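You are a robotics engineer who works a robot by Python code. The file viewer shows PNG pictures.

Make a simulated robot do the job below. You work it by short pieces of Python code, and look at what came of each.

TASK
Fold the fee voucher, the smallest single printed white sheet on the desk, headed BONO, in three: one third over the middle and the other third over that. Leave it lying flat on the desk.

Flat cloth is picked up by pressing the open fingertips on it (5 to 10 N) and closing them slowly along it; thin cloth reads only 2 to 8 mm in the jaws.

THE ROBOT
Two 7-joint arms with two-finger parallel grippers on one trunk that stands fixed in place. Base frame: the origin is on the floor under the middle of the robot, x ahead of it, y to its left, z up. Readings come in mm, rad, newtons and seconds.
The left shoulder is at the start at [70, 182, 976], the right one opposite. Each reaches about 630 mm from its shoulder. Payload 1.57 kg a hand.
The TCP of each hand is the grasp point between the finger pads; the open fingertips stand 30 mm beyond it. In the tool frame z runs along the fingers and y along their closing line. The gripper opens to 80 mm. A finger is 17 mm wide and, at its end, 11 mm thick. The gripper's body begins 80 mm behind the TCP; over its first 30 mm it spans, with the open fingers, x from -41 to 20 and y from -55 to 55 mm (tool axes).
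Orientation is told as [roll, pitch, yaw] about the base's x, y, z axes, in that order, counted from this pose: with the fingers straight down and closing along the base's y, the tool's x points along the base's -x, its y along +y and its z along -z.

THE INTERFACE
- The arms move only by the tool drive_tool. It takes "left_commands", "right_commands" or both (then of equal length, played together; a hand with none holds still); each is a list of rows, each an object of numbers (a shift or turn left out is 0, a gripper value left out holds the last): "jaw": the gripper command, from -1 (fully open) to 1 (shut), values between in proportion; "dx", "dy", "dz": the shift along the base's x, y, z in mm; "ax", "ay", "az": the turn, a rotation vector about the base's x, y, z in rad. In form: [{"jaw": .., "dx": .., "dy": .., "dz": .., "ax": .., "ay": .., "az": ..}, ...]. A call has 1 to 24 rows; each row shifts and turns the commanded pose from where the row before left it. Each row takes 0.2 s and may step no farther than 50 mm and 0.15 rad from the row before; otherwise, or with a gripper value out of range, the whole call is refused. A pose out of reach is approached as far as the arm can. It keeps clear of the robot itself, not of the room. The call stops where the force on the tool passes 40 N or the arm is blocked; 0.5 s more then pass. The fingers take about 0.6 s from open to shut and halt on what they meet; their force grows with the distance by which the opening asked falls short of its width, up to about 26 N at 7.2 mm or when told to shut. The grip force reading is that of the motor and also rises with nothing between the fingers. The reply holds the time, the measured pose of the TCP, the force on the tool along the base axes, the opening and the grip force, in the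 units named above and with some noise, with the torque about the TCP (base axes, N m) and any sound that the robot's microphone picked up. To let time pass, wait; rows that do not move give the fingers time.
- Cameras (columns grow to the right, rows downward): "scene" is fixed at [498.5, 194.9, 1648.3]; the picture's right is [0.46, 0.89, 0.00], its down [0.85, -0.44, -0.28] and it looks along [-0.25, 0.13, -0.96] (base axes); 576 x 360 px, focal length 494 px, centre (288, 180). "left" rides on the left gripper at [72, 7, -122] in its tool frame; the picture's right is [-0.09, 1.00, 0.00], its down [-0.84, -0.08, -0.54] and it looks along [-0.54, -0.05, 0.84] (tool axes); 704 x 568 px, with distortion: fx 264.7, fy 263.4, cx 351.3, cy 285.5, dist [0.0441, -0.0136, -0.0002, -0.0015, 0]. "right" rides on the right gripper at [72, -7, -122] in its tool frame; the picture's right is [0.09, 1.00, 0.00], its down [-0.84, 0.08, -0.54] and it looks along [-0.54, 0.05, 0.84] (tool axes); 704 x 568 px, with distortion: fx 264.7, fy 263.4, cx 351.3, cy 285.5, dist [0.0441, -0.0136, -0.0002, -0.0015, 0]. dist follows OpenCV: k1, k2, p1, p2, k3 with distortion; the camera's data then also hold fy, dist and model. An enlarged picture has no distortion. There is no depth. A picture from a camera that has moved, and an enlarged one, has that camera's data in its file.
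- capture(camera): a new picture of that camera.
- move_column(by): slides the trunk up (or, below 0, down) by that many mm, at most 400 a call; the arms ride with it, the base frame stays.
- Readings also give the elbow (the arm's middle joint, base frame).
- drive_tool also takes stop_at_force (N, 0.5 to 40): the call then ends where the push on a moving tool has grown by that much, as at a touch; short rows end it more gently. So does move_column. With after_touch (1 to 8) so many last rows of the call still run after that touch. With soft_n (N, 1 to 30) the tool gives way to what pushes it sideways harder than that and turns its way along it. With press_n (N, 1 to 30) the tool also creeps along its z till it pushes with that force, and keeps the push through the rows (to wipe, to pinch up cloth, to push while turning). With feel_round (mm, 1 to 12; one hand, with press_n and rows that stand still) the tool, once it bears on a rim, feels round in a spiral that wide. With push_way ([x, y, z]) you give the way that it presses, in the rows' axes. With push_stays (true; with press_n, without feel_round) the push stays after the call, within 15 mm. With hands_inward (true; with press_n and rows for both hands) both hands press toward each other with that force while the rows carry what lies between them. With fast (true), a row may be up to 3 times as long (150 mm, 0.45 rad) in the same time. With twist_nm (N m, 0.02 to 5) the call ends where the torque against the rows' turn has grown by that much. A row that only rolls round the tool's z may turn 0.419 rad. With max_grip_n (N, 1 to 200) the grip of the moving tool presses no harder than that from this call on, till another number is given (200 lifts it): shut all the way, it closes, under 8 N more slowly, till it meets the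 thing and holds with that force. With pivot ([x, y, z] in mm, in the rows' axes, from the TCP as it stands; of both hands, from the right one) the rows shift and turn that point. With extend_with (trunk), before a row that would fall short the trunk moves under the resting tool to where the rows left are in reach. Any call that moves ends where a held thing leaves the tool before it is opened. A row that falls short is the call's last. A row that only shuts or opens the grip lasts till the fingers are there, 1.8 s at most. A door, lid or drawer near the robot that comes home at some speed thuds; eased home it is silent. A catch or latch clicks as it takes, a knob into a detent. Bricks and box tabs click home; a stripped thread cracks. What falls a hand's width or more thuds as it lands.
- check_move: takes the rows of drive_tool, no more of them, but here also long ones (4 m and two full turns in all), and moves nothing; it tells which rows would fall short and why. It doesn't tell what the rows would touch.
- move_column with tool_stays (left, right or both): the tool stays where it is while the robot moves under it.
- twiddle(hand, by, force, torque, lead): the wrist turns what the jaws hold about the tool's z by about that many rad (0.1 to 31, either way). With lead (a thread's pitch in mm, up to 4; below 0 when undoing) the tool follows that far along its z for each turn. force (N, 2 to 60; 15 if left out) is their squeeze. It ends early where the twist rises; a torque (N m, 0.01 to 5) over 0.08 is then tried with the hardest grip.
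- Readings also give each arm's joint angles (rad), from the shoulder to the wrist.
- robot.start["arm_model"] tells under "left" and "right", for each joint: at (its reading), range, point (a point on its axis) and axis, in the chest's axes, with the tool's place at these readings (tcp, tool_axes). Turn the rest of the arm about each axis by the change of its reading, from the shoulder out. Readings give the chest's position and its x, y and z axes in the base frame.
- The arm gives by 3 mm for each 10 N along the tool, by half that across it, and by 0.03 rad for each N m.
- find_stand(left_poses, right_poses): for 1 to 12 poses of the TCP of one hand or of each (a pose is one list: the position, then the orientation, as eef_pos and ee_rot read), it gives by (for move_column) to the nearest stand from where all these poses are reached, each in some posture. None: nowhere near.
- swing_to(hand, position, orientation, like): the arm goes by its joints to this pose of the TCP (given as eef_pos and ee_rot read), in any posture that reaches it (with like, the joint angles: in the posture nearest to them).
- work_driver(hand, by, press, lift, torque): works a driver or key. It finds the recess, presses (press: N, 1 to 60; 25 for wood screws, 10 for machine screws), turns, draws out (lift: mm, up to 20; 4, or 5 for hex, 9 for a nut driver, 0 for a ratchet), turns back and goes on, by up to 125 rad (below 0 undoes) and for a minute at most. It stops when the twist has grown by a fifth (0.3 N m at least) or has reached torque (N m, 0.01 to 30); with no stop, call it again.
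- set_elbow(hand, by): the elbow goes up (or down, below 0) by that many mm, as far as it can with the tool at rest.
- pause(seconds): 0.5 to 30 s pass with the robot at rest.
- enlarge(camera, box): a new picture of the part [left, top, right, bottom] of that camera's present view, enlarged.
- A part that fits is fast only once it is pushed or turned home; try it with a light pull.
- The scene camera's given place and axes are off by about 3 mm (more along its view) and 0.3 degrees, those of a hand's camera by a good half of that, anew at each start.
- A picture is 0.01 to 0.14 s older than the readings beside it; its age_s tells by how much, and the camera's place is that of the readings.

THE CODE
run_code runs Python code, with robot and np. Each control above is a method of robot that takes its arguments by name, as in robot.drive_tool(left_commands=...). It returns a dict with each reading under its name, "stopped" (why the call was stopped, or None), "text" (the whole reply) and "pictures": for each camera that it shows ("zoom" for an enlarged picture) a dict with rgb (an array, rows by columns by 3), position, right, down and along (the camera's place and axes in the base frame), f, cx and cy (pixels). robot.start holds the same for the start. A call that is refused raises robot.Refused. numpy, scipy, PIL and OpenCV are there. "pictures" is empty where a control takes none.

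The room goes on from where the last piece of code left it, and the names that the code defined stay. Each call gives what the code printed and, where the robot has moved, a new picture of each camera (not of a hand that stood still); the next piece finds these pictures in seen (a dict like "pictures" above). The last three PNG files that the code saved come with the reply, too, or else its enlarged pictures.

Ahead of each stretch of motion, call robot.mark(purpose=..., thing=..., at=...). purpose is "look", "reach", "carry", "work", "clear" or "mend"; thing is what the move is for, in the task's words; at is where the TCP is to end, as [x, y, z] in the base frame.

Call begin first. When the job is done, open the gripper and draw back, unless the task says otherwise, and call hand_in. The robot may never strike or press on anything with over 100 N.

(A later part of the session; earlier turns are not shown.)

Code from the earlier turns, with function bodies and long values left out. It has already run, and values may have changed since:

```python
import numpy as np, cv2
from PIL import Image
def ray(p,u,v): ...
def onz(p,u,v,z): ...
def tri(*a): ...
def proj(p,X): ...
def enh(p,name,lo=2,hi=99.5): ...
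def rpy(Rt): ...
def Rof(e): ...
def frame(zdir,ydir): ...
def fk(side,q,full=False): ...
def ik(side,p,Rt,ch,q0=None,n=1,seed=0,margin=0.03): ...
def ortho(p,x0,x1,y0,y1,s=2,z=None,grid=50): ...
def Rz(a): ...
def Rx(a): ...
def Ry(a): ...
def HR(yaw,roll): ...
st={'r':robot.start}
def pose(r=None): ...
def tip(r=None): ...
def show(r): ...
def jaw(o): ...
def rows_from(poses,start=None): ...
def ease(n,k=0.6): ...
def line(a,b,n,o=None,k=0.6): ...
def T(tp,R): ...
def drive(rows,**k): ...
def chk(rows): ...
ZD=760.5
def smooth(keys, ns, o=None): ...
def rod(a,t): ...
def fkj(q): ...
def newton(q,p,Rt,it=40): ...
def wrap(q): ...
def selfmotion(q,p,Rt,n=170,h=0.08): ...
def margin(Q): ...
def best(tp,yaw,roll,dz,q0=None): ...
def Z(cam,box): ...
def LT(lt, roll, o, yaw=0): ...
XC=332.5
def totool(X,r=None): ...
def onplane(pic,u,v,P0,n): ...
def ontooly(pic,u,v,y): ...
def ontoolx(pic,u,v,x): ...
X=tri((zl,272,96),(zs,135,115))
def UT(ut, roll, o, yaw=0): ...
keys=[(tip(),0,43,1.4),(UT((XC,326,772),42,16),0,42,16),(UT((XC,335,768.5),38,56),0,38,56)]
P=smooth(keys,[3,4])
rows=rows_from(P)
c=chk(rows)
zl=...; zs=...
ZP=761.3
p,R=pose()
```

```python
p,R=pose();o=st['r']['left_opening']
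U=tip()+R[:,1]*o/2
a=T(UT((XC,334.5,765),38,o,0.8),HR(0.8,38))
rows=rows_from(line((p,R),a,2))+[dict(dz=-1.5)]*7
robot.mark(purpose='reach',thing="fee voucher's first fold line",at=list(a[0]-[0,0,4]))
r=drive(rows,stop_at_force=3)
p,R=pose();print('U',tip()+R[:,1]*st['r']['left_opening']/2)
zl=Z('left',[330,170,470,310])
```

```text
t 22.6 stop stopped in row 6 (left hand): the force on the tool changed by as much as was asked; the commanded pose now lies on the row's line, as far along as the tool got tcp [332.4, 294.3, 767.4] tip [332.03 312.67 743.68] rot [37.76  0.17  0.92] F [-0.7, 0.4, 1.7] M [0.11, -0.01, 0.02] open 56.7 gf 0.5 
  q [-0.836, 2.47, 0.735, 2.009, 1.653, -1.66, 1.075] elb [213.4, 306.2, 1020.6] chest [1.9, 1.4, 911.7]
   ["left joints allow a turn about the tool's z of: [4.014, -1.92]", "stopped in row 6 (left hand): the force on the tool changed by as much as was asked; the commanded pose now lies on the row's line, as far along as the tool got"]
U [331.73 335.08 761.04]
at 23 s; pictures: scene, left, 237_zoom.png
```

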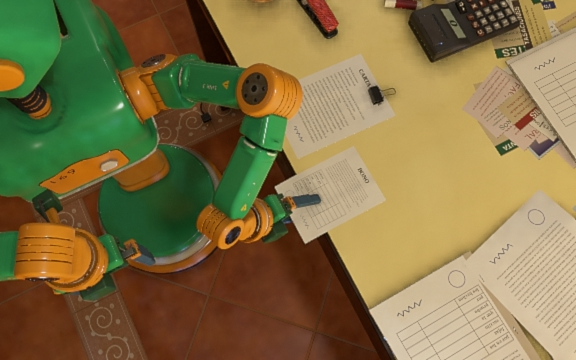

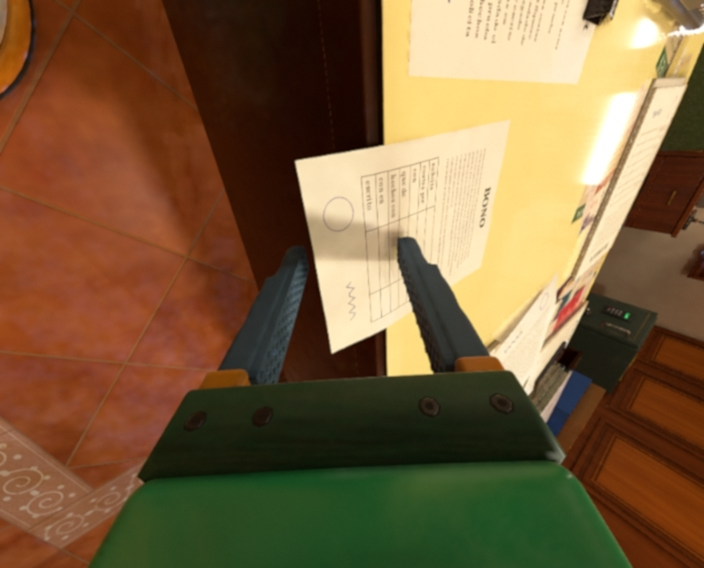

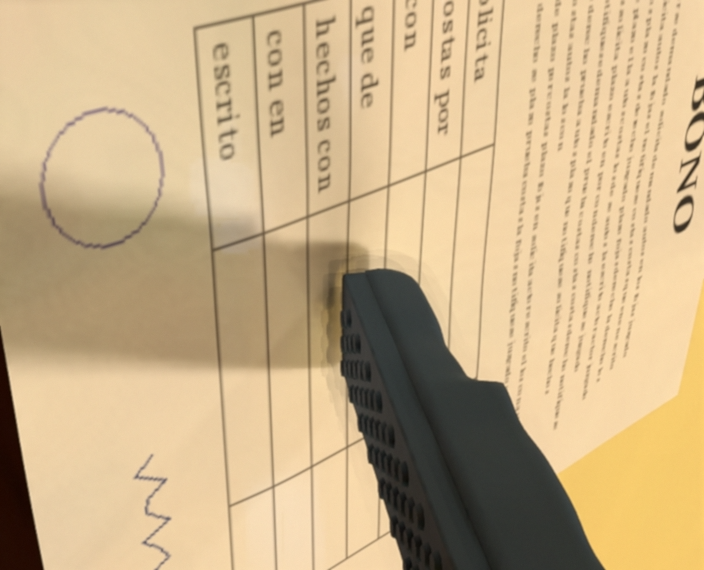

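```python
def Upos(U0,roll):
    r=np.radians(min(roll,0))
    return np.array(U0)+np.array([0,6-5*r-6*np.cos(r)+5*np.sin(r),5-6*np.sin(r)-5*np.cos(r)])
p,R=pose();U0=tip()+R[:,1]*56.7/2
seq=[(37.8,56.7),(37.8,56.7),(37,53),(35,49),(29,49),(22,49),(15,49),(9,49),(4,45),(0,41),(-3,37),(-5,33),(-7,29),(-8,25),(-8,21),(-8,17),(-8,13),(-8,9),(-8,5),(-8,0),(-8,0)]
P=[T(UT(Upos(U0,r_),r_,max(o,1.4),0.8),HR(0.8,r_))+(o,) for r_,o in seq]
rows=rows_from(P)
for k in (0,1): rows[k].pop('jaw')
c=chk(rows)
if 'every row' in c['text']:
    robot.mark(purpose='work',thing="fee voucher's first third",at=list(P[-1][0]))
    drive(rows,press_n=6)
    zl=Z('left',[230,105,510,425]); zs=Z('scene',[255,135,395,250]); zr=Z('right',[560,140,704,290])
```

```text
every row is in reach
t 27.1 stop None tcp [331.8, 340.6, 792.4] tip [331.99 336.24 762.72] rot [-8.37 -0.29  0.52] F [-0.4, -5.3, 7.6] M [-0.23, -0.06, -0.01] open 1.6 gf 26.0 
  q [-0.62, 1.874, 0.775, 1.539, 1.958, -1.672, 0.206] elb [129.1, 386.2, 966.4] chest [2.5, -0.1, 912.3]
   ["left joints allow a turn about the tool's z of: [3.142, -2.793]"]
at 27 s; pictures: scene, left, 241_zoom.png, 242_zoom.png, 243_zoom.png
```

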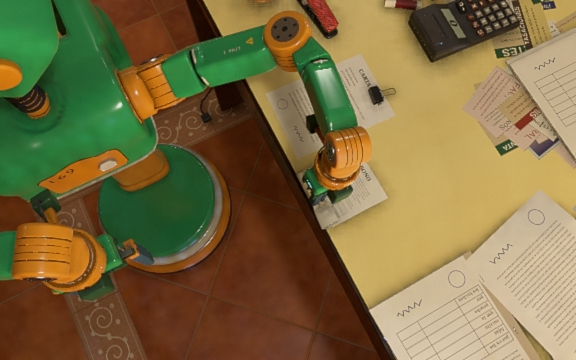

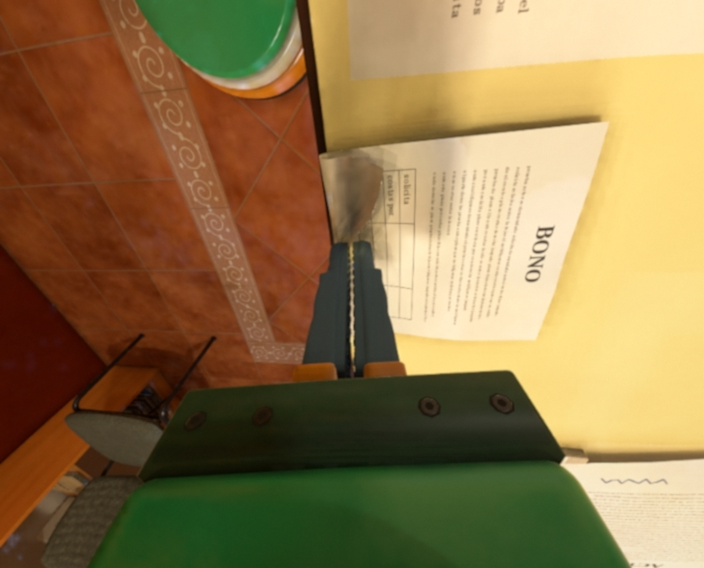

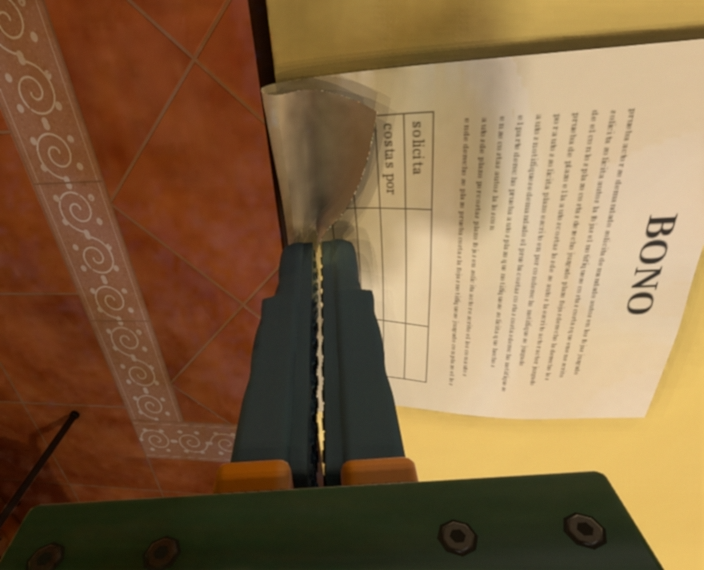

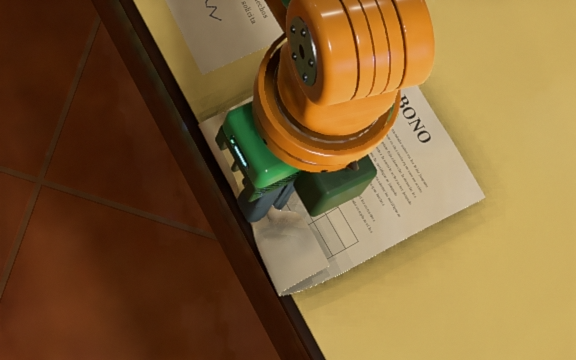

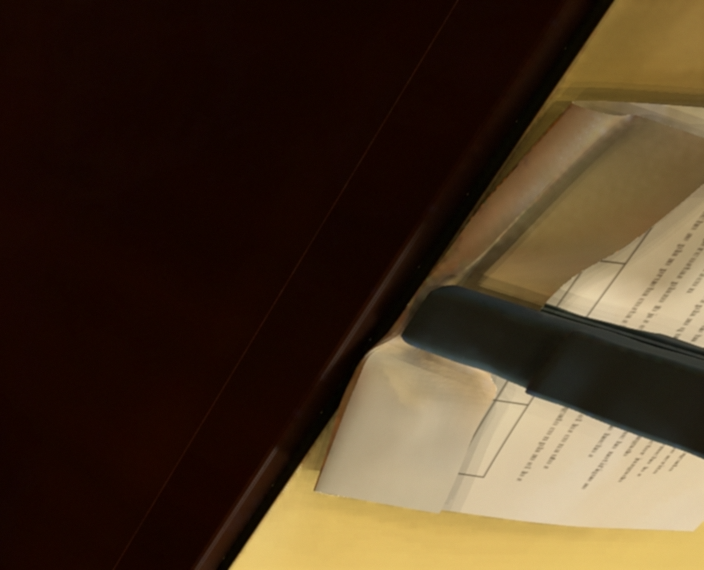

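```python
z2=Z('left',[290,130,430,290]); z3=Z('scene',[295,185,365,240]); z4=Z('right',[600,175,704,280])
```

```text
at 27 s; pictures: 245_zoom.png, 246_zoom.png, 247_zoom.png
```

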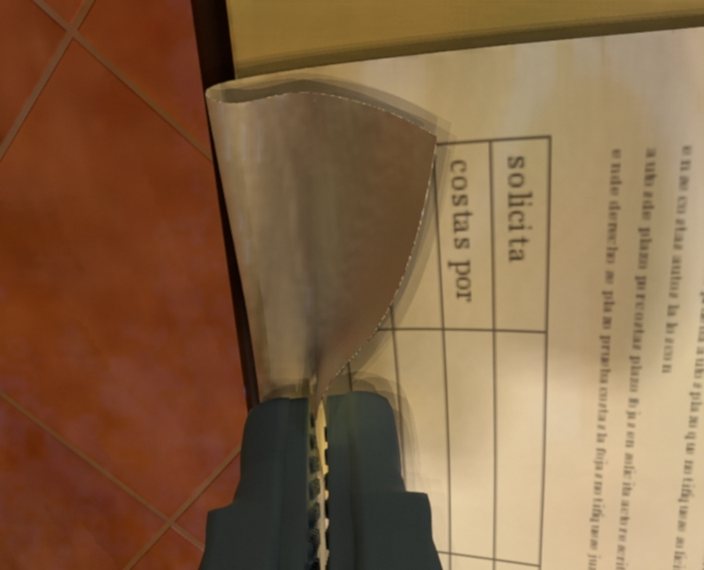

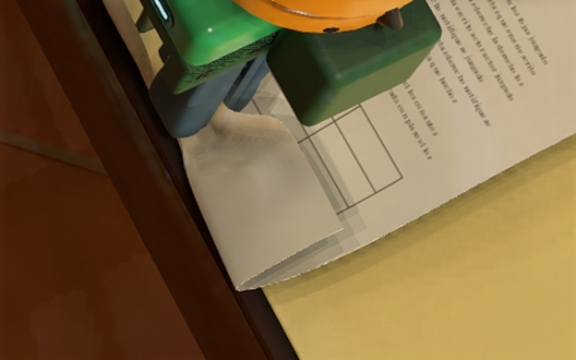

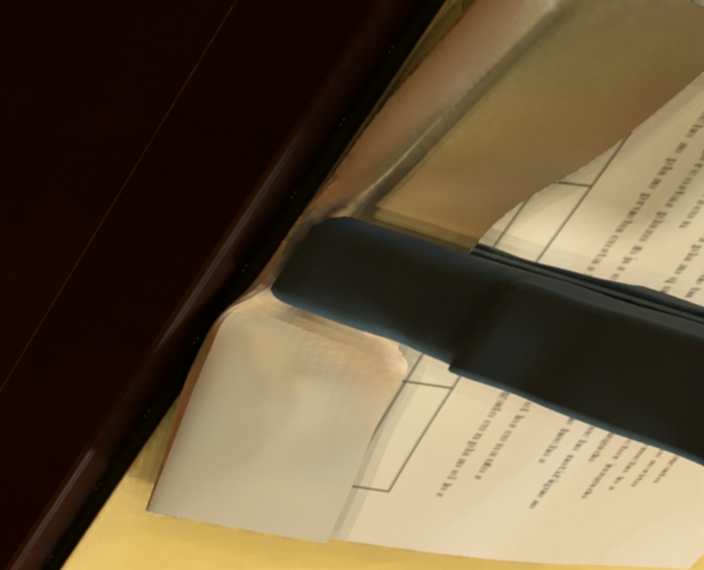

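```python
print('BR corner',tri((z3,344,229),(z4,330,542)))
print('R fold',tri((z3,236,290),(z4,147,510)))
print('L fold',tri((z2,205,92),(zr,572,102)))
print('TR',tri((zs,484,197),(zl,646,417)))
print('t3',tri((z3,403,177),(zl,426,381)))
print('t4',onz(z2,551,136,ZP))
for x in (60,58): print('BL corner',onplane(z2,436,136,np.array([332-x,0,0]),np.array([1.,0,0])))
```

```text
BR corner (array([386.75, 352.22, 788.09]), [np.float64(0.5790218164922508), np.float64(0.5790218164921992)])
R fold (array([387.15, 319.58, 778.2 ]), [np.float64(0.18453578409201327), np.float64(0.18453578409199667)])
L fold (array([275.27, 325.32, 770.71]), [np.float64(1.9040410248160098), np.float64(1.9040410248160304)])
TR (array([390.73, 452.36, 775.3 ]), [np.float64(1.1358201844363223), np.float64(1.1358201844361966)])
t3 (array([379.64, 375.25, 772.85]), [np.float64(1.099824384749229), np.float64(1.0998243847494587)])
t4 [287.31 373.19 761.3 ]
BL corner [272.   360.57 842.6 ]
BL corner [274.   360.03 831.28]
at 27 s; pictures: none, as the robot has not moved
```

```python
p,R=pose();U1=tip()+R[:,1]*0.8
U0b=U1-(Upos([0,0,0],-8.4))+[0,-1.0,0]
seq=[(-9,6),(-9,12),(-9,19),(-8,27),(-6,35),(-3,43),(0,51),(3,58),(5,62),(5,62)]
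P=[T(UT(Upos(U0b,r_),r_,max(o,1.4),0.8),HR(0.8,r_))+(o,) for r_,o in seq]
rows=rows_from(P)
robot.mark(purpose='mend',thing="fee voucher's first third",at=list(P[-1][0]))
drive(rows,press_n=3)
zl=Z('left',[200,105,480,425]); zs=Z('scene',[255,135,395,250]); zr=Z('right',[560,140,704,290])
```

```text
t 29.4 stop None tcp [332.7, 303.6, 787.2] tip [332.43 306.47 757.34] rot [5.5 0.4 1.2] F [0.6, 0.6, 2.1] M [0.11, 0.01, -0.02] open 62.5 gf 0.6 
  q [-0.621, 2.044, 0.749, 1.812, 1.876, -1.602, 0.559] elb [148.8, 367.9, 993.0] chest [2.1, 1.7, 912.1]
   ["left joints allow a turn about the tool's z of: [3.491, -2.793]"]
at 29 s; pictures: scene, left, 249_zoom.png, 250_zoom.png, 251_zoom.png
```

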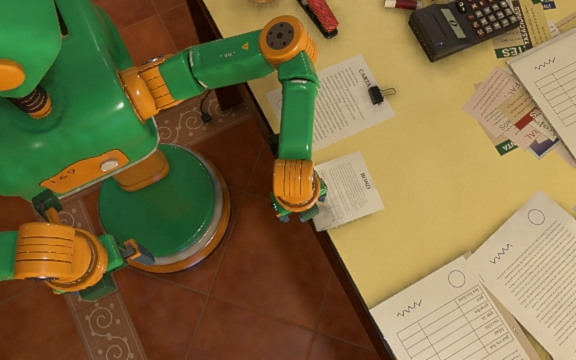

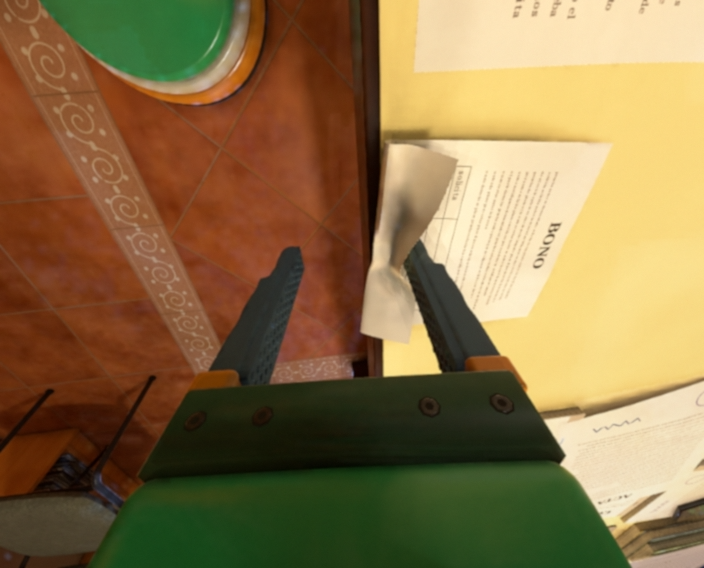

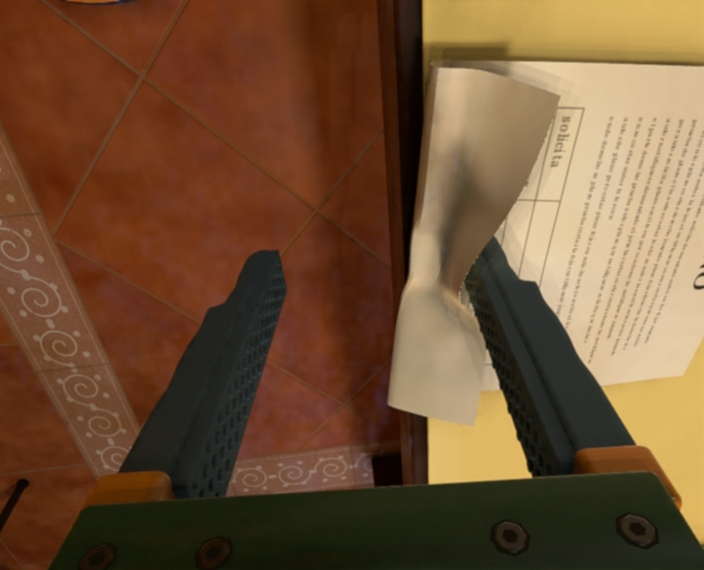

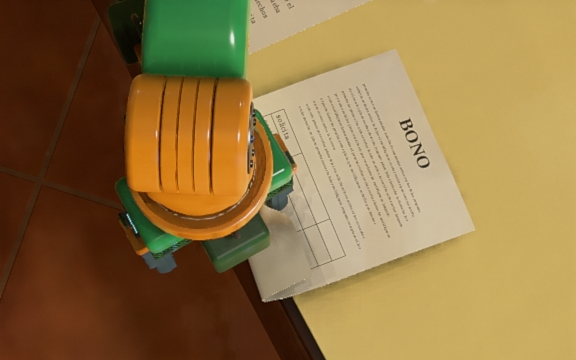

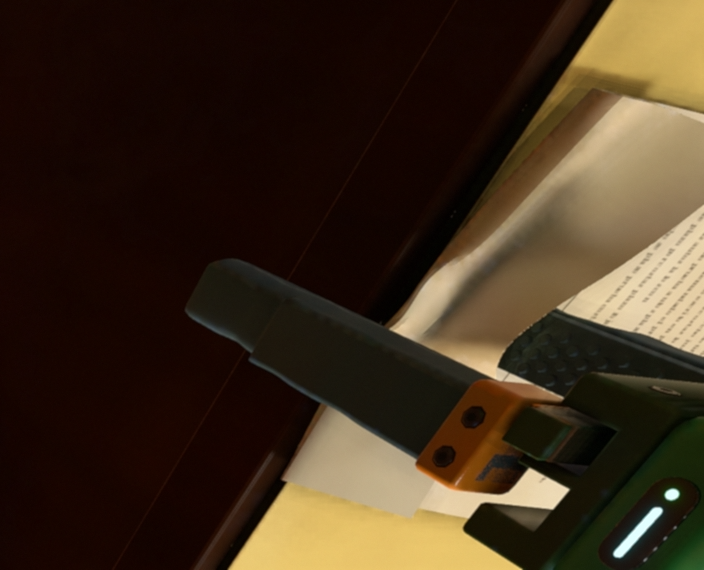

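```python
z2=Z('left',[360,120,480,220]); z3=Z('left',[335,225,475,355]); z4=Z('right',[640,150,704,210]); z5=Z('scene',[300,190,360,240])
for i,p_ in enumerate([np.hstack([cv2.resize(z2['rgb'],(704,570)),cv2.resize(z3['rgb'],(704,570))]),z4['rgb'],z5['rgb']]): Image.fromarray(p_).save(f'v{i}.png')
print(z2['rgb'].shape,z3['rgb'].shape)
```

```text
(570, 704, 3) (570, 704, 3)
at 29 s; pictures: v0.png, v1.png, v2.png
```

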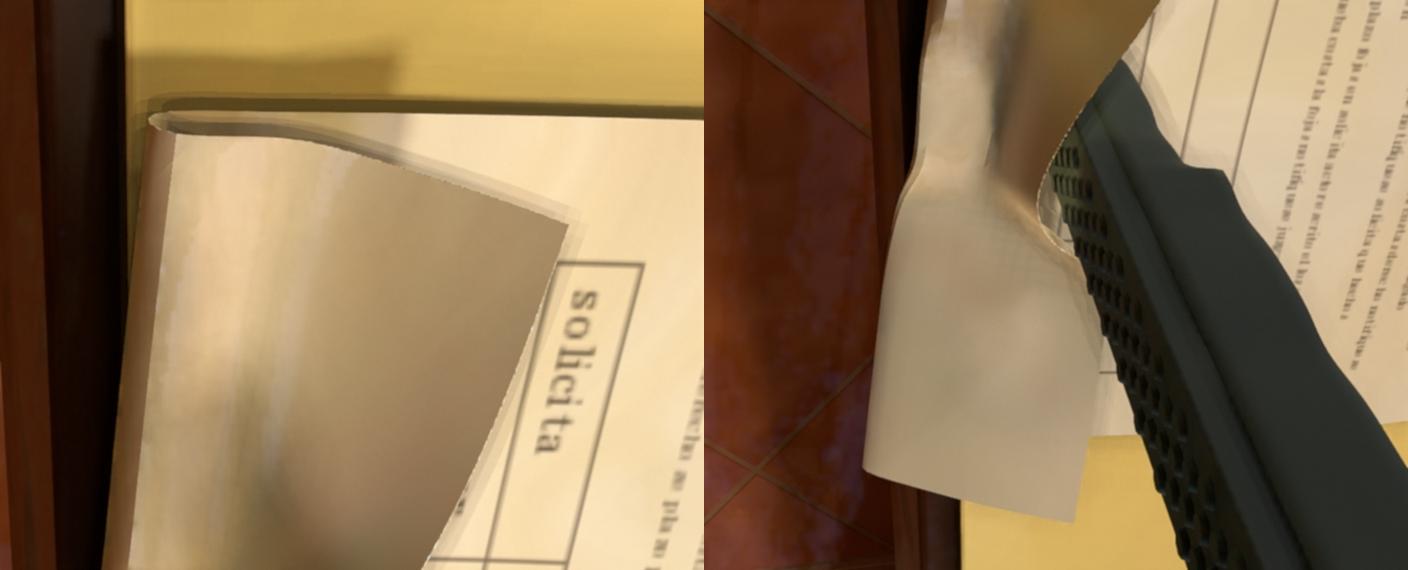

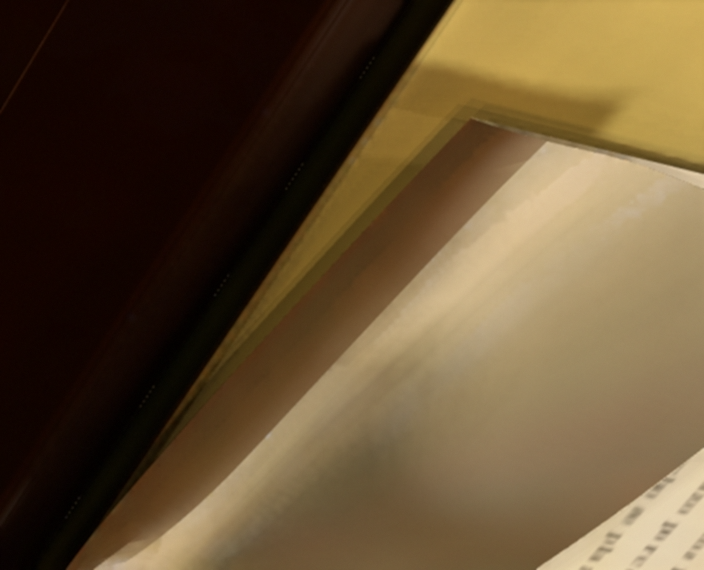

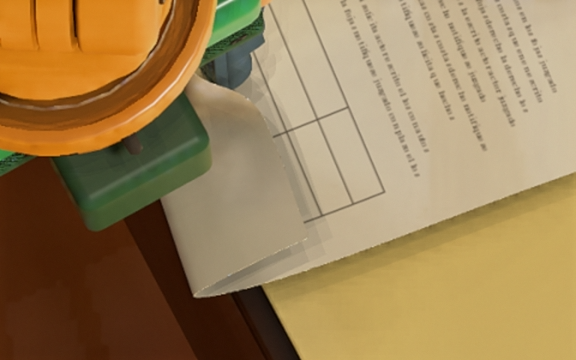

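```python
print('L crease top',tri((z2,176,133),(z4,548,142)))
print('L crease low',tri((z2,152,116),(z4,470,120)))
print('BR corner',tri((z3,1075-704,522),(z5,307,238),(zr,415,516)))
print('R fold',tri((z3,863-704,467),(z5,193,297),(zr,283,481)))
print('TR',tri((zs,475,230),(zl,684,375)))
print('TL',tri((zs,395,49),(seen['left'],611,143)))
print('t3',tri((z5,385,192),(zs,345,255)) if 0 else onz(z5,385,192,765))
print('t4',tri((z2,644,263),(zs,285,109)))
print('BL',onplane(z2,569,224,np.array([277.,0,0]),np.array([1.,0,0])))
p,R=pose();print('U',tip()+R[:,1]*st['r']['left_opening']/2)
```

```text
L crease top (array([271.24, 324.79, 782.85]), [np.float64(0.676890151672235), np.float64(0.6768901516721458)])
L crease low (array([270.49, 324.61, 774.79]), [np.float64(0.761271075527355), np.float64(0.7612710755273022)])
BR corner (array([386.63, 338.74, 791.63]), [np.float64(2.513198718144835), np.float64(1.3471058772933588), np.float64(2.0305477593039303)])
R fold (array([385.09, 309.04, 776.4 ]), [np.float64(2.2780778272009172), np.float64(1.0789151169439675), np.float64(1.500935056250034)])
TR (array([403.68, 442.73, 757.61]), [np.float64(1.3528227571680915), np.float64(1.352822757167911)])
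TL (array([283.57, 457.74, 753.59]), [np.float64(2.019001633313726), np.float64(2.0190016333138114)])
t3 [382.77 367.2  765.  ]
t4 (array([287.52, 377.7 , 758.35]), [np.float64(2.2004539851377856), np.float64(2.2004539851374756)])
BL [277.   345.02 807.26]
U [331.8  337.57 760.33]
at 29 s; pictures: none, as the robot has not moved
```

```python
keys=[(tip(),1.2,5.5,62.5),(UT((332,349,768),3,62.5),0,3,62.5),(UT((333,365,803),0,62.5),-3,0,62.5),((335,360,818),-6,0,30),((336,378,812),-7,0,4)]
P=smooth(keys,[2,3,2,2]);rows=rows_from(P)
for k in range(5): rows[k].pop('jaw')
robot.mark(purpose='mend',thing="fee voucher's first third",at=list(P[-1][0]))
drive(rows)
zl=Z('left',[230,100,450,320]); zs=Z('scene',[255,135,395,250]); zr=Z('right',[590,150,704,280])
```

```text
t 31.6 stop None tcp [335.9, 380.2, 840.3] tip [336.01 380.1  810.3 ] rot [-0.17 -0.23 -6.93] F [1.1, 0.7, 0.0] M [0.0, 0.03, -0.01] open 3.5 gf 0.0 
  q [-0.538, 2.007, 0.764, 1.34, 1.904, -1.813, -0.038] elb [139.6, 371.4, 994.5] chest [0.8, 2.2, 912.0]
   ["left joints allow a turn about the tool's z of: [2.967, -3.142]"]
at 32 s; pictures: scene, left, 258_zoom.png, 259_zoom.png, 260_zoom.png
```

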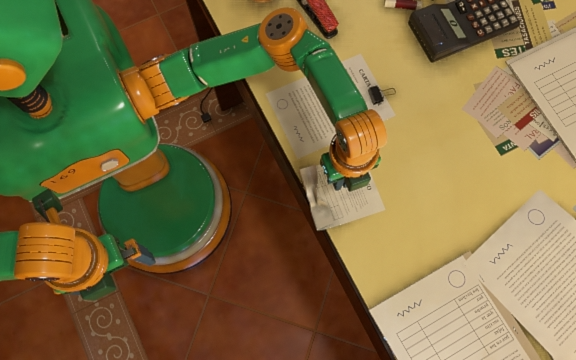

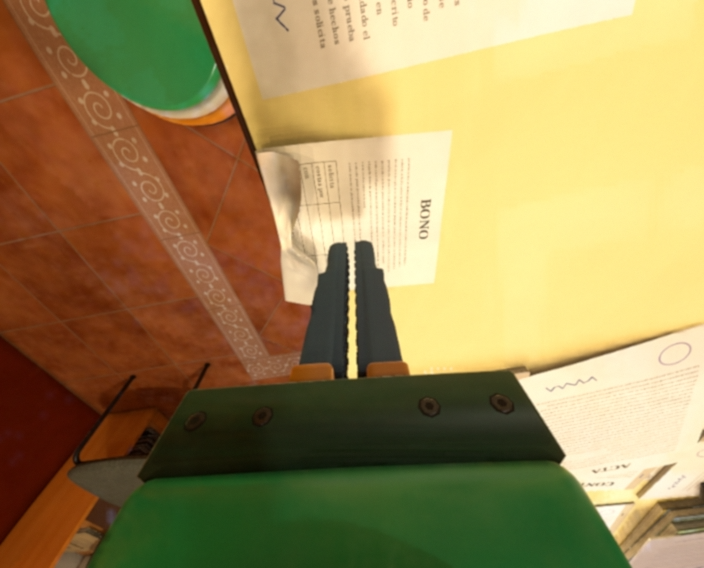

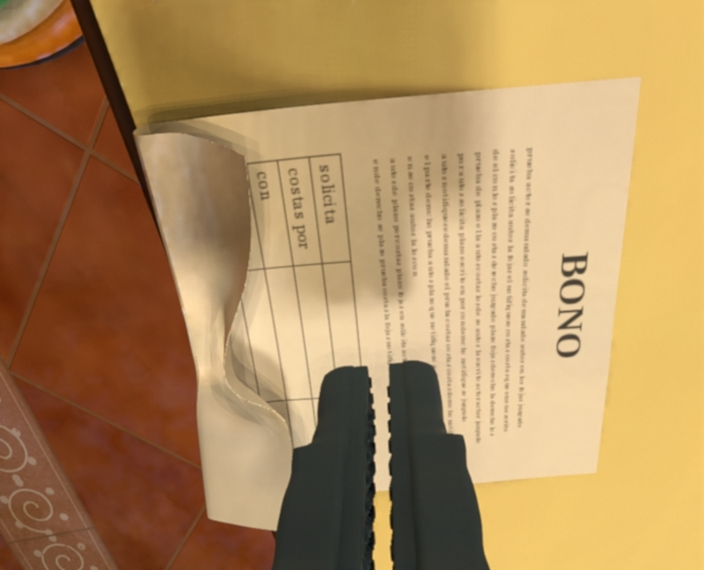

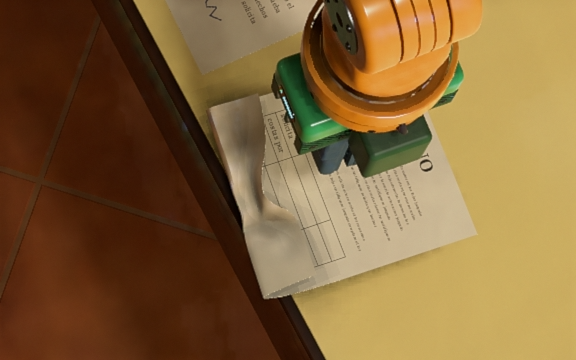

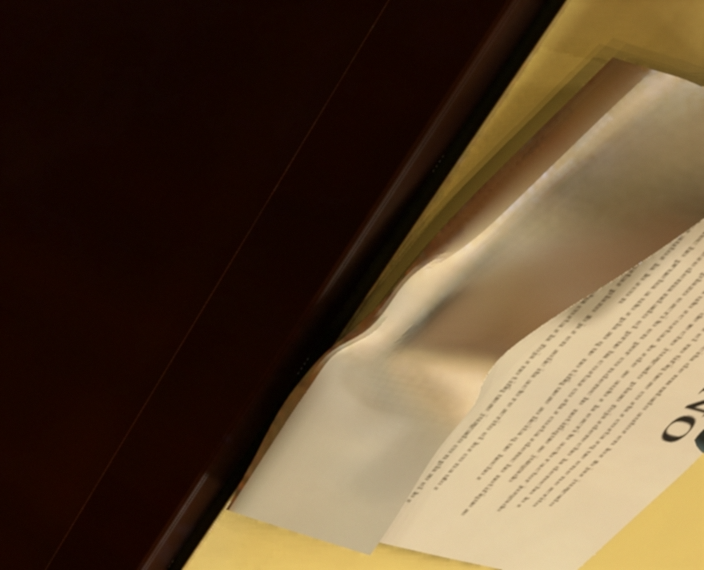

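```python
def curvematch(pa,A,pb,B):
    # for each point of polyline A find best point on polyline B
    B=np.array(B,float);Bd=np.vstack([np.linspace(B[i],B[i+1],30) for i in range(len(B)-1)])
    for a in A:
        res=[tri((pa,*a),(pb,*b)) for b in Bd];k=int(np.argmin([x[1][0] for x in res]));print(a,res[k][0],round(res[k][1][0],2))
curvematch(zl,[(246,158),(249,230),(240,300),(226,350),(228,380),(250,398),(280,420),(293,460)],zr,[(704,218),(640,262),(560,315),(505,350),(485,380),(472,412),(430,470),(372,553)])
print('BL',tri((zl,246,158),(zs,259,93)))
print('BR',tri((zs,313,277),(zr,372,553)))
print('foldL',tri((zl,134,131),(zr,614,58),(zs,208,107)),'foldR',tri((zl,208,518),(zr,227,510),(zs,264,299)))
print('mid fold',tri((zl,197,372),(zr,385,312)))
print('TL',onz(zl,641,77,ZP),'TR',onz(zl,596,472,ZP),onz(zs,477,235,ZP),tri((zl,596,472),(zs,477,235)))
```

```text
(246, 158) [290.73 360.17 790.5 ] 7.22
(249, 230) [298.31 356.89 793.26] 0.02
(240, 300) [314.44 348.97 791.67] 0.02
(226, 350) [326.72 340.96 791.34] 0.07
(228, 380) [335.11 338.53 790.98] 0.02
(250, 398) [342.4  342.11 789.13] 0.03
(280, 420) [352.08 347.53 786.4 ] 0.02
(293, 460) [365.69 347.55 786.79] 0.0
BL (array([281.87, 362.22, 801.01]), [np.float64(0.7108727170298917), np.float64(0.7108727170299445)])
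BR (array([387.77, 339.95, 793.14]), [np.float64(1.361155412063133), np.float64(1.361155412063201)])
foldL (array([270.62, 333.93, 776.4 ]), [np.float64(2.992913994900729), np.float64(1.899373836858704), np.float64(2.5373320219329702)]) foldR (array([385.33, 311.4 , 778.59]), [np.float64(0.7135306722241418), np.float64(0.7150554558877046), np.float64(0.5001135662620716)])
mid fold (array([333.59, 324.7 , 773.51]), [np.float64(3.92600309793433), np.float64(3.926003097934176)])
TL [289.56 457.73 761.3 ] TR [406.71 441.36 761.3 ] [406.51 442.42 761.3 ] (array([406.53, 441.77, 761.73]), [np.float64(0.5013610044686553), np.float64(0.5013610044685567)])
at 32 s; pictures: none, as the robot has not moved
```

```python
p,R=pose()
a=T((336,361.5,767),HR(-7.9,-3))
P=smooth([(tip(),-7,0,3.5),((336,365,790),-7.5,-2,3.5),((336,361.5,767),-7.9,-3,3.5)],[2,2])
rows=rows_from([x[:2] for x in P])
robot.mark(purpose='mend',thing="fee voucher's first third",at=list(a[0]-[0,0,6]))
drive(rows)
r=drive([dict(dz=-1.5)]*8,stop_at_force=3)
```

```text
t 32.8 stop None tcp [337.0, 362.4, 798.0] tip [336.79 360.85 768.04] rot [-2.98  0.   -7.73] F [-0.2, -0.6, 0.2] M [-0.02, 0.0, -0.06] open 3.5 gf 0.1 
  q [-0.599, 1.934, 0.731, 1.485, 1.909, -1.688, 0.028] elb [136.2, 382.1, 978.5] chest [0.8, 2.2, 912.0]
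   ["left joints allow a turn about the tool's z of: [2.967, -3.316]"]
t 34.6 stop stopped in row 7 (left hand): the force on the tool changed by as much as was asked; the commanded pose now lies on the row's line, as far along as the tool got tcp [336.5, 361.8, 792.0] tip [336.35 360.25 762.04] rot [-2.98 -0.11 -7.73] F [-0.2, -0.4, 2.5] M [-0.01, -0.02, 0.02] open 3.5 gf 0.0 
  q [-0.609, 1.925, 0.723, 1.494, 1.902, -1.669, 0.026] elb [134.5, 382.7, 977.0] chest [0.5, 1.9, 912.0]
   ["left joints allow a turn about the tool's z of: [2.967, -3.316]", "stopped in row 7 (left hand): the force on the tool changed by as much as was asked; the commanded pose now lies on the row's line, as far along as the tool got"]
at 35 s; pictures: scene, left
```

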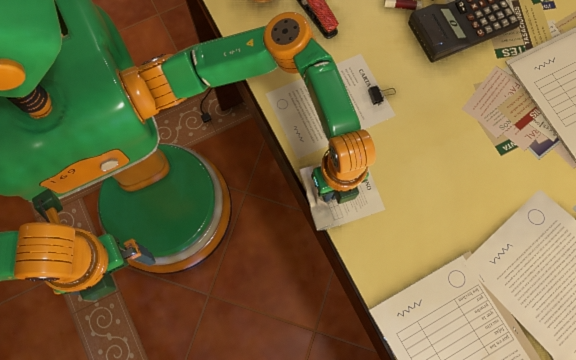

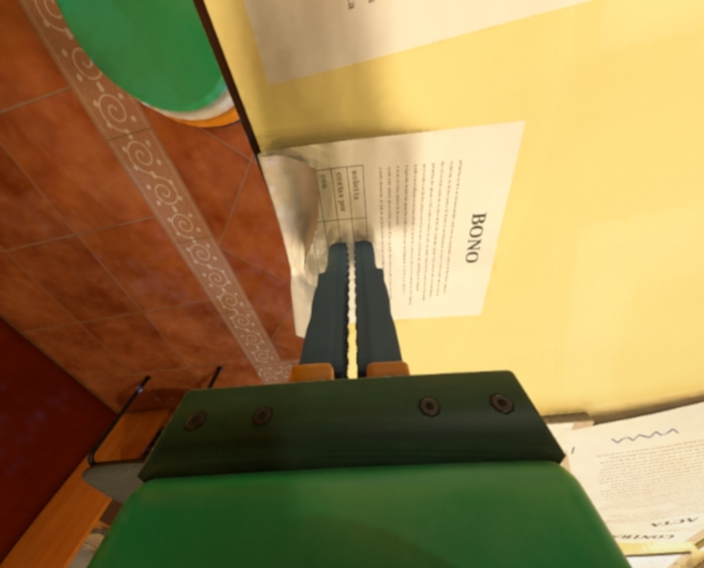

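```python
p,R=pose();t0_=tip()
c1=np.array([334,364.2,t0_[2]])
P=line((p,R),T(c1,HR(0,-3)),3)
U0=c1+HR(0,-3)[:,1]*1.75
for o in (8,13,18,23,28,33,38,43,48,52):
    P.append(T(UT(U0,-3,o),HR(0,-3))+(o,))
rows=rows_from(P)
robot.mark(purpose='mend',thing="fee voucher's first third",at=list(P[-1][0]))
drive(rows,press_n=6)
zl=Z('left',[200,105,480,425]); zs=Z('scene',[255,135,395,250]); zr=Z('right',[560,140,704,290])
```

```text
t 37.6 stop None tcp [334.6, 342.2, 792.8] tip [334.54 340.94 762.83] rot [-2.41  0.11  0.06] F [0.1, 1.5, 6.3] M [0.3, -0.02, -0.01] open 52.2 gf 0.3 
  q [-0.581, 1.936, 0.71, 1.599, 1.916, -1.648, 0.265] elb [133.7, 381.2, 978.3] chest [0.2, 1.9, 911.9]
   ["left joints allow a turn about the tool's z of: [3.142, -2.793]"]
at 38 s; pictures: scene, left, 266_zoom.png, 267_zoom.png, 268_zoom.png
```

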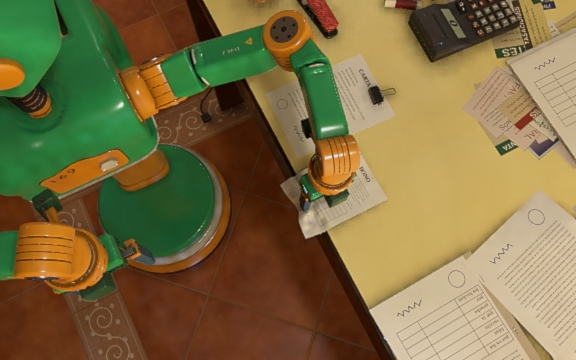

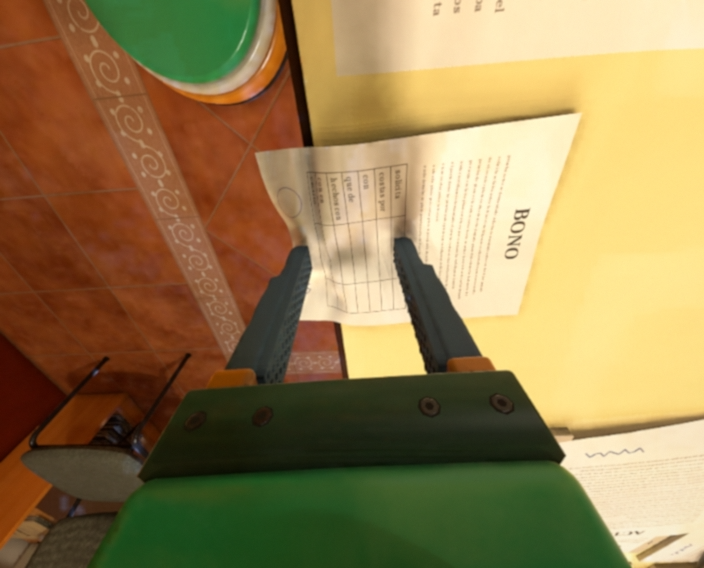

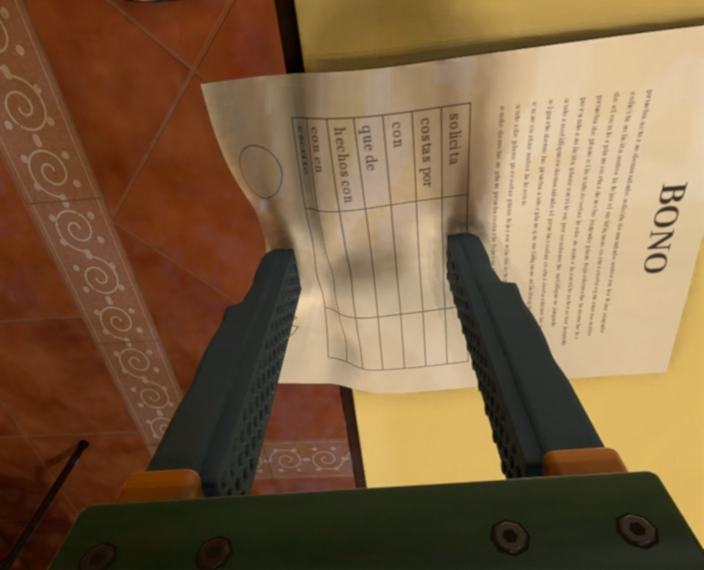

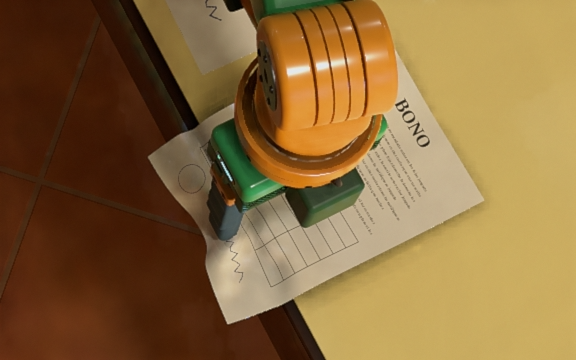

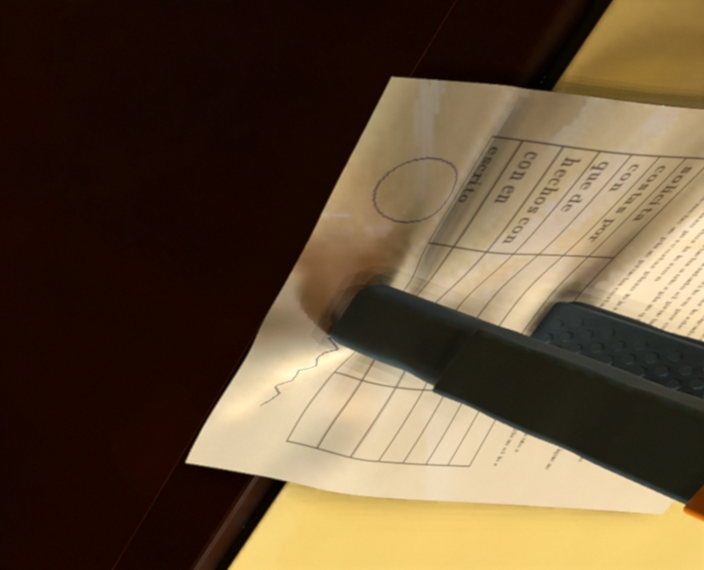

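```python
p,R=pose();t0_=tip();U0=t0_+R[:,1]*26.1
P=line((p,R),T(UT(U0+[0,50,0],-2,52.2),HR(0,-2)),8)
U1=U0+[0,50,0]
for r_,o in [(-0.8,None),(0.3,None),(0.3,58),(0.3,64),(0.3,70),(0.3,76)]:
    P.append(T(UT(U1,r_,o or 52.2),HR(0,r_))+(o,))
rows=rows_from(P)
robot.mark(purpose='mend',thing="fee voucher's first third",at=list(P[-1][0]))
drive(rows,press_n=8)
zl=Z('left',[200,105,480,425]); zs=Z('scene',[275,125,415,240]); zr=Z('right',[560,140,704,290])
```

```text
t 40.8 stop None tcp [333.8, 380.0, 791.4] tip [333.77 380.   761.4 ] rot [ 0.    0.06 -0.17] F [0.1, 1.6, 7.4] M [0.19, -0.01, -0.01] open 75.5 gf 0.1 
  q [-0.567, 1.913, 0.675, 1.489, 1.85, -1.67, 0.129] elb [129.3, 383.3, 974.8] chest [0.3, 2.1, 911.8]
   ["left joints allow a turn about the tool's z of: [3.142, -3.316]"]
at 41 s; pictures: scene, left, 271_zoom.png, 272_zoom.png, 273_zoom.png
```

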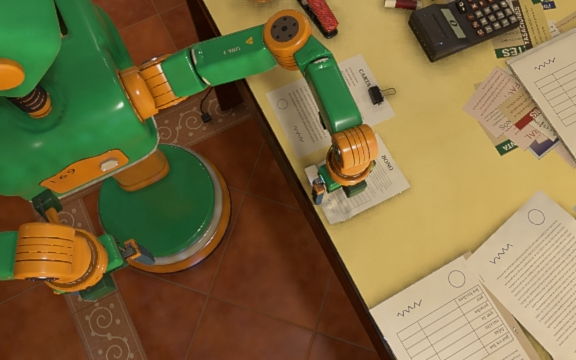

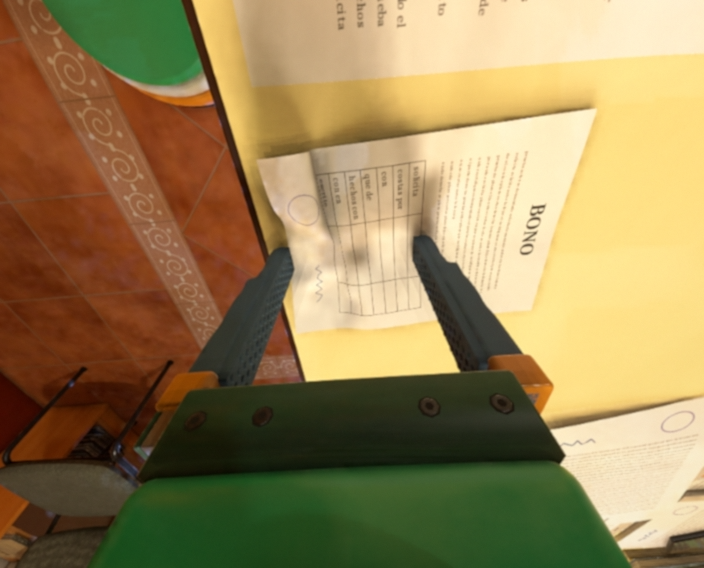

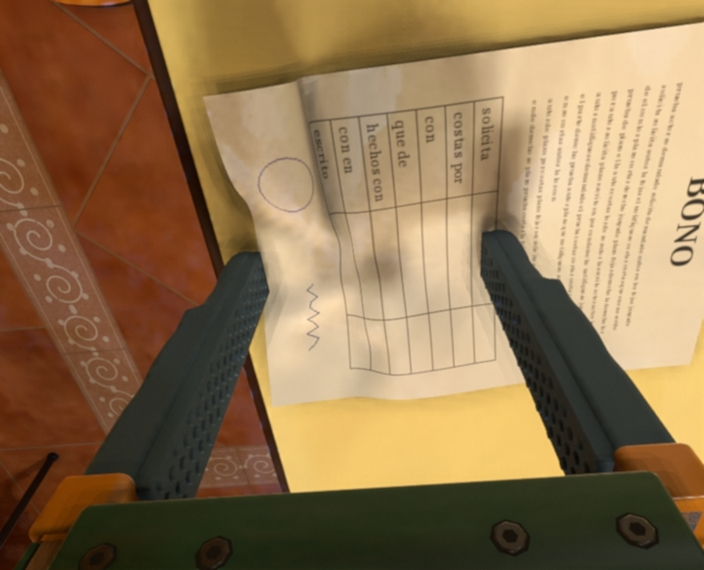

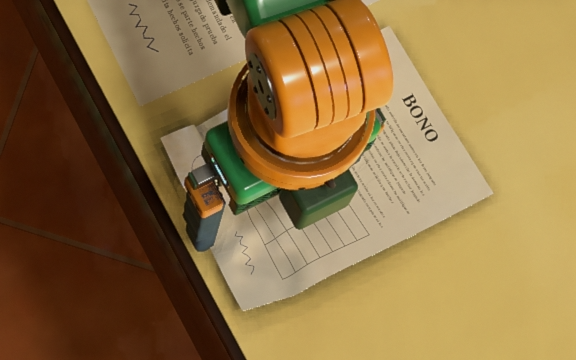

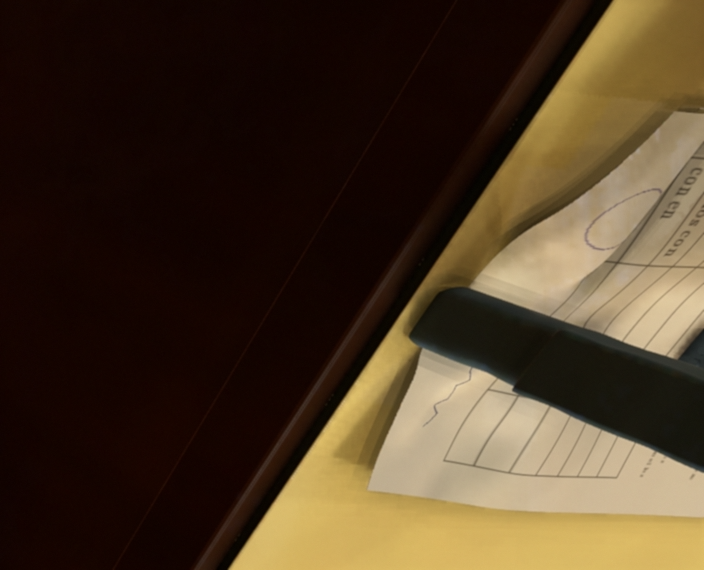

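```python
for n,a,b,c in [('BL',(203,96),(160,136),(672,113)),('BR',(273,405),(244,311),(368,491)),('t2',(351,368),(280,280),(443,461)),('t3',(495,359),(369,238),(617,477)),('TR',(690,364),(494,194),None),('c2s32',(347,315),None,(489,391)),('c1s32',(330,211),None,(604,261))]:
    L=[(zl,*a)]+([(zs,*b)] if b else [])+([(zr,*c)] if c else [])
    print(n,tri(*L))
print(tri((seen['left'],597,109),(zs,391,27)))
z2=Z('left',[255,125,435,345])
```

```text
BL (array([273.45, 341.9 , 782.1 ]), [np.float64(1.2689703230321812), np.float64(1.3063726174261412), np.float64(1.0257555903345914)])
BR (array([385.31, 336.82, 777.92]), [np.float64(2.312187217532676), np.float64(1.6823868919139173), np.float64(0.9311359553470976)])
t2 (array([377.72, 366.76, 767.25]), [np.float64(1.2627699033606856), np.float64(0.9304418376084741), np.float64(0.7682136563668165)])
t3 (array([378.53, 424.29, 767.98]), [np.float64(2.6572461459267855), np.float64(2.2520502978397956), np.float64(1.993181013376757)])
TR (array([391.15, 504.01, 762.43]), [np.float64(2.4167593845988726), np.float64(2.4167593845989788)])
c2s32 (array([353.6 , 367.33, 765.66]), [np.float64(0.5235136909848399), np.float64(0.5235136909848194)])
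c1s32 (array([311.83, 367.22, 769.89]), [np.float64(0.16742608568939177), np.float64(0.16742608568941414)])
(array([270.4 , 505.76, 756.06]), [np.float64(2.446943845052951), np.float64(2.446943845052839)])
at 41 s; pictures: 275_zoom.png
```

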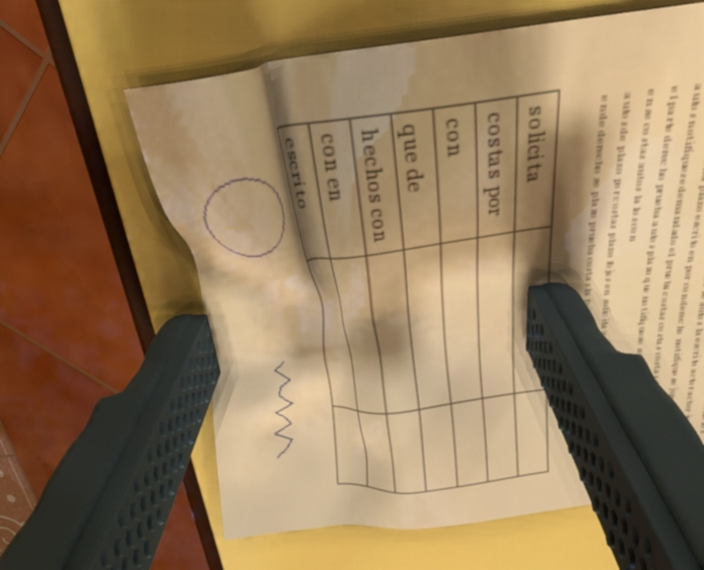

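```python
p,R=pose();t0_=tip();o=75.5;U0=t0_+R[:,1]*o/2
P=line((p,R),T(UT(U0+[-1,-57.5,0],-1.5,o),HR(0,-1.5)),8)
robot.mark(purpose='work',thing='fee voucher',at=list(P[-1][0]))
drive(rows_from(P),press_n=4)
p,R=pose();U0=tip()+R[:,1]*o/2
keys=[(tip(),0,-1.5,o),(UT(U0+[0,-4,10],-2,80),0,-2,80),(UT((333,337,774),10,80),0,10,80),(UT((333,333,771),32,80),0,32,80),(UT((333,332,769),45,72),0,45,72)]
P=smooth(keys,[2,3,4,3]);rows=rows_from(P);c=chk(rows)
if 'every row' in c['text']:
    robot.mark(purpose='reach',thing="fee voucher's first fold line",at=list(P[-1][0]))
    drive(rows)
zl=Z('left',[230,105,510,425]); zs=Z('scene',[255,135,395,250])
```

```text
t 42.8 stop None tcp [332.1, 322.4, 792.5] tip [332.22 321.8  762.51] rot [-1.15 -0.23  0.06] F [-0.2, 1.2, 5.1] M [0.27, 0.03, -0.01] open 75.6 gf 0.1 
  q [-0.555, 1.96, 0.693, 1.703, 1.929, -1.613, 0.372] elb [136.1, 377.6, 986.3] chest [0.6, 2.0, 911.8]
   ["left joints allow a turn about the tool's z of: [3.316, -2.967]"]
every row is in reach
t 45.7 stop None tcp [334.5, 283.6, 762.0] tip [334.37 304.53 740.5 ] rot [44.23  0.23  0.11] F [0.8, 0.6, -0.4] M [0.0, 0.02, 0.01] open 71.5 gf 0.1 
  q [-0.974, 2.555, 0.82, 1.995, 1.602, -1.765, 1.183] elb [234.2, 288.9, 1008.1] chest [2.7, 1.0, 912.8]
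   ["left joints allow a turn about the tool's z of: [4.189, -1.745]"]
at 46 s; pictures: scene, left, 279_zoom.png, 280_zoom.png
```

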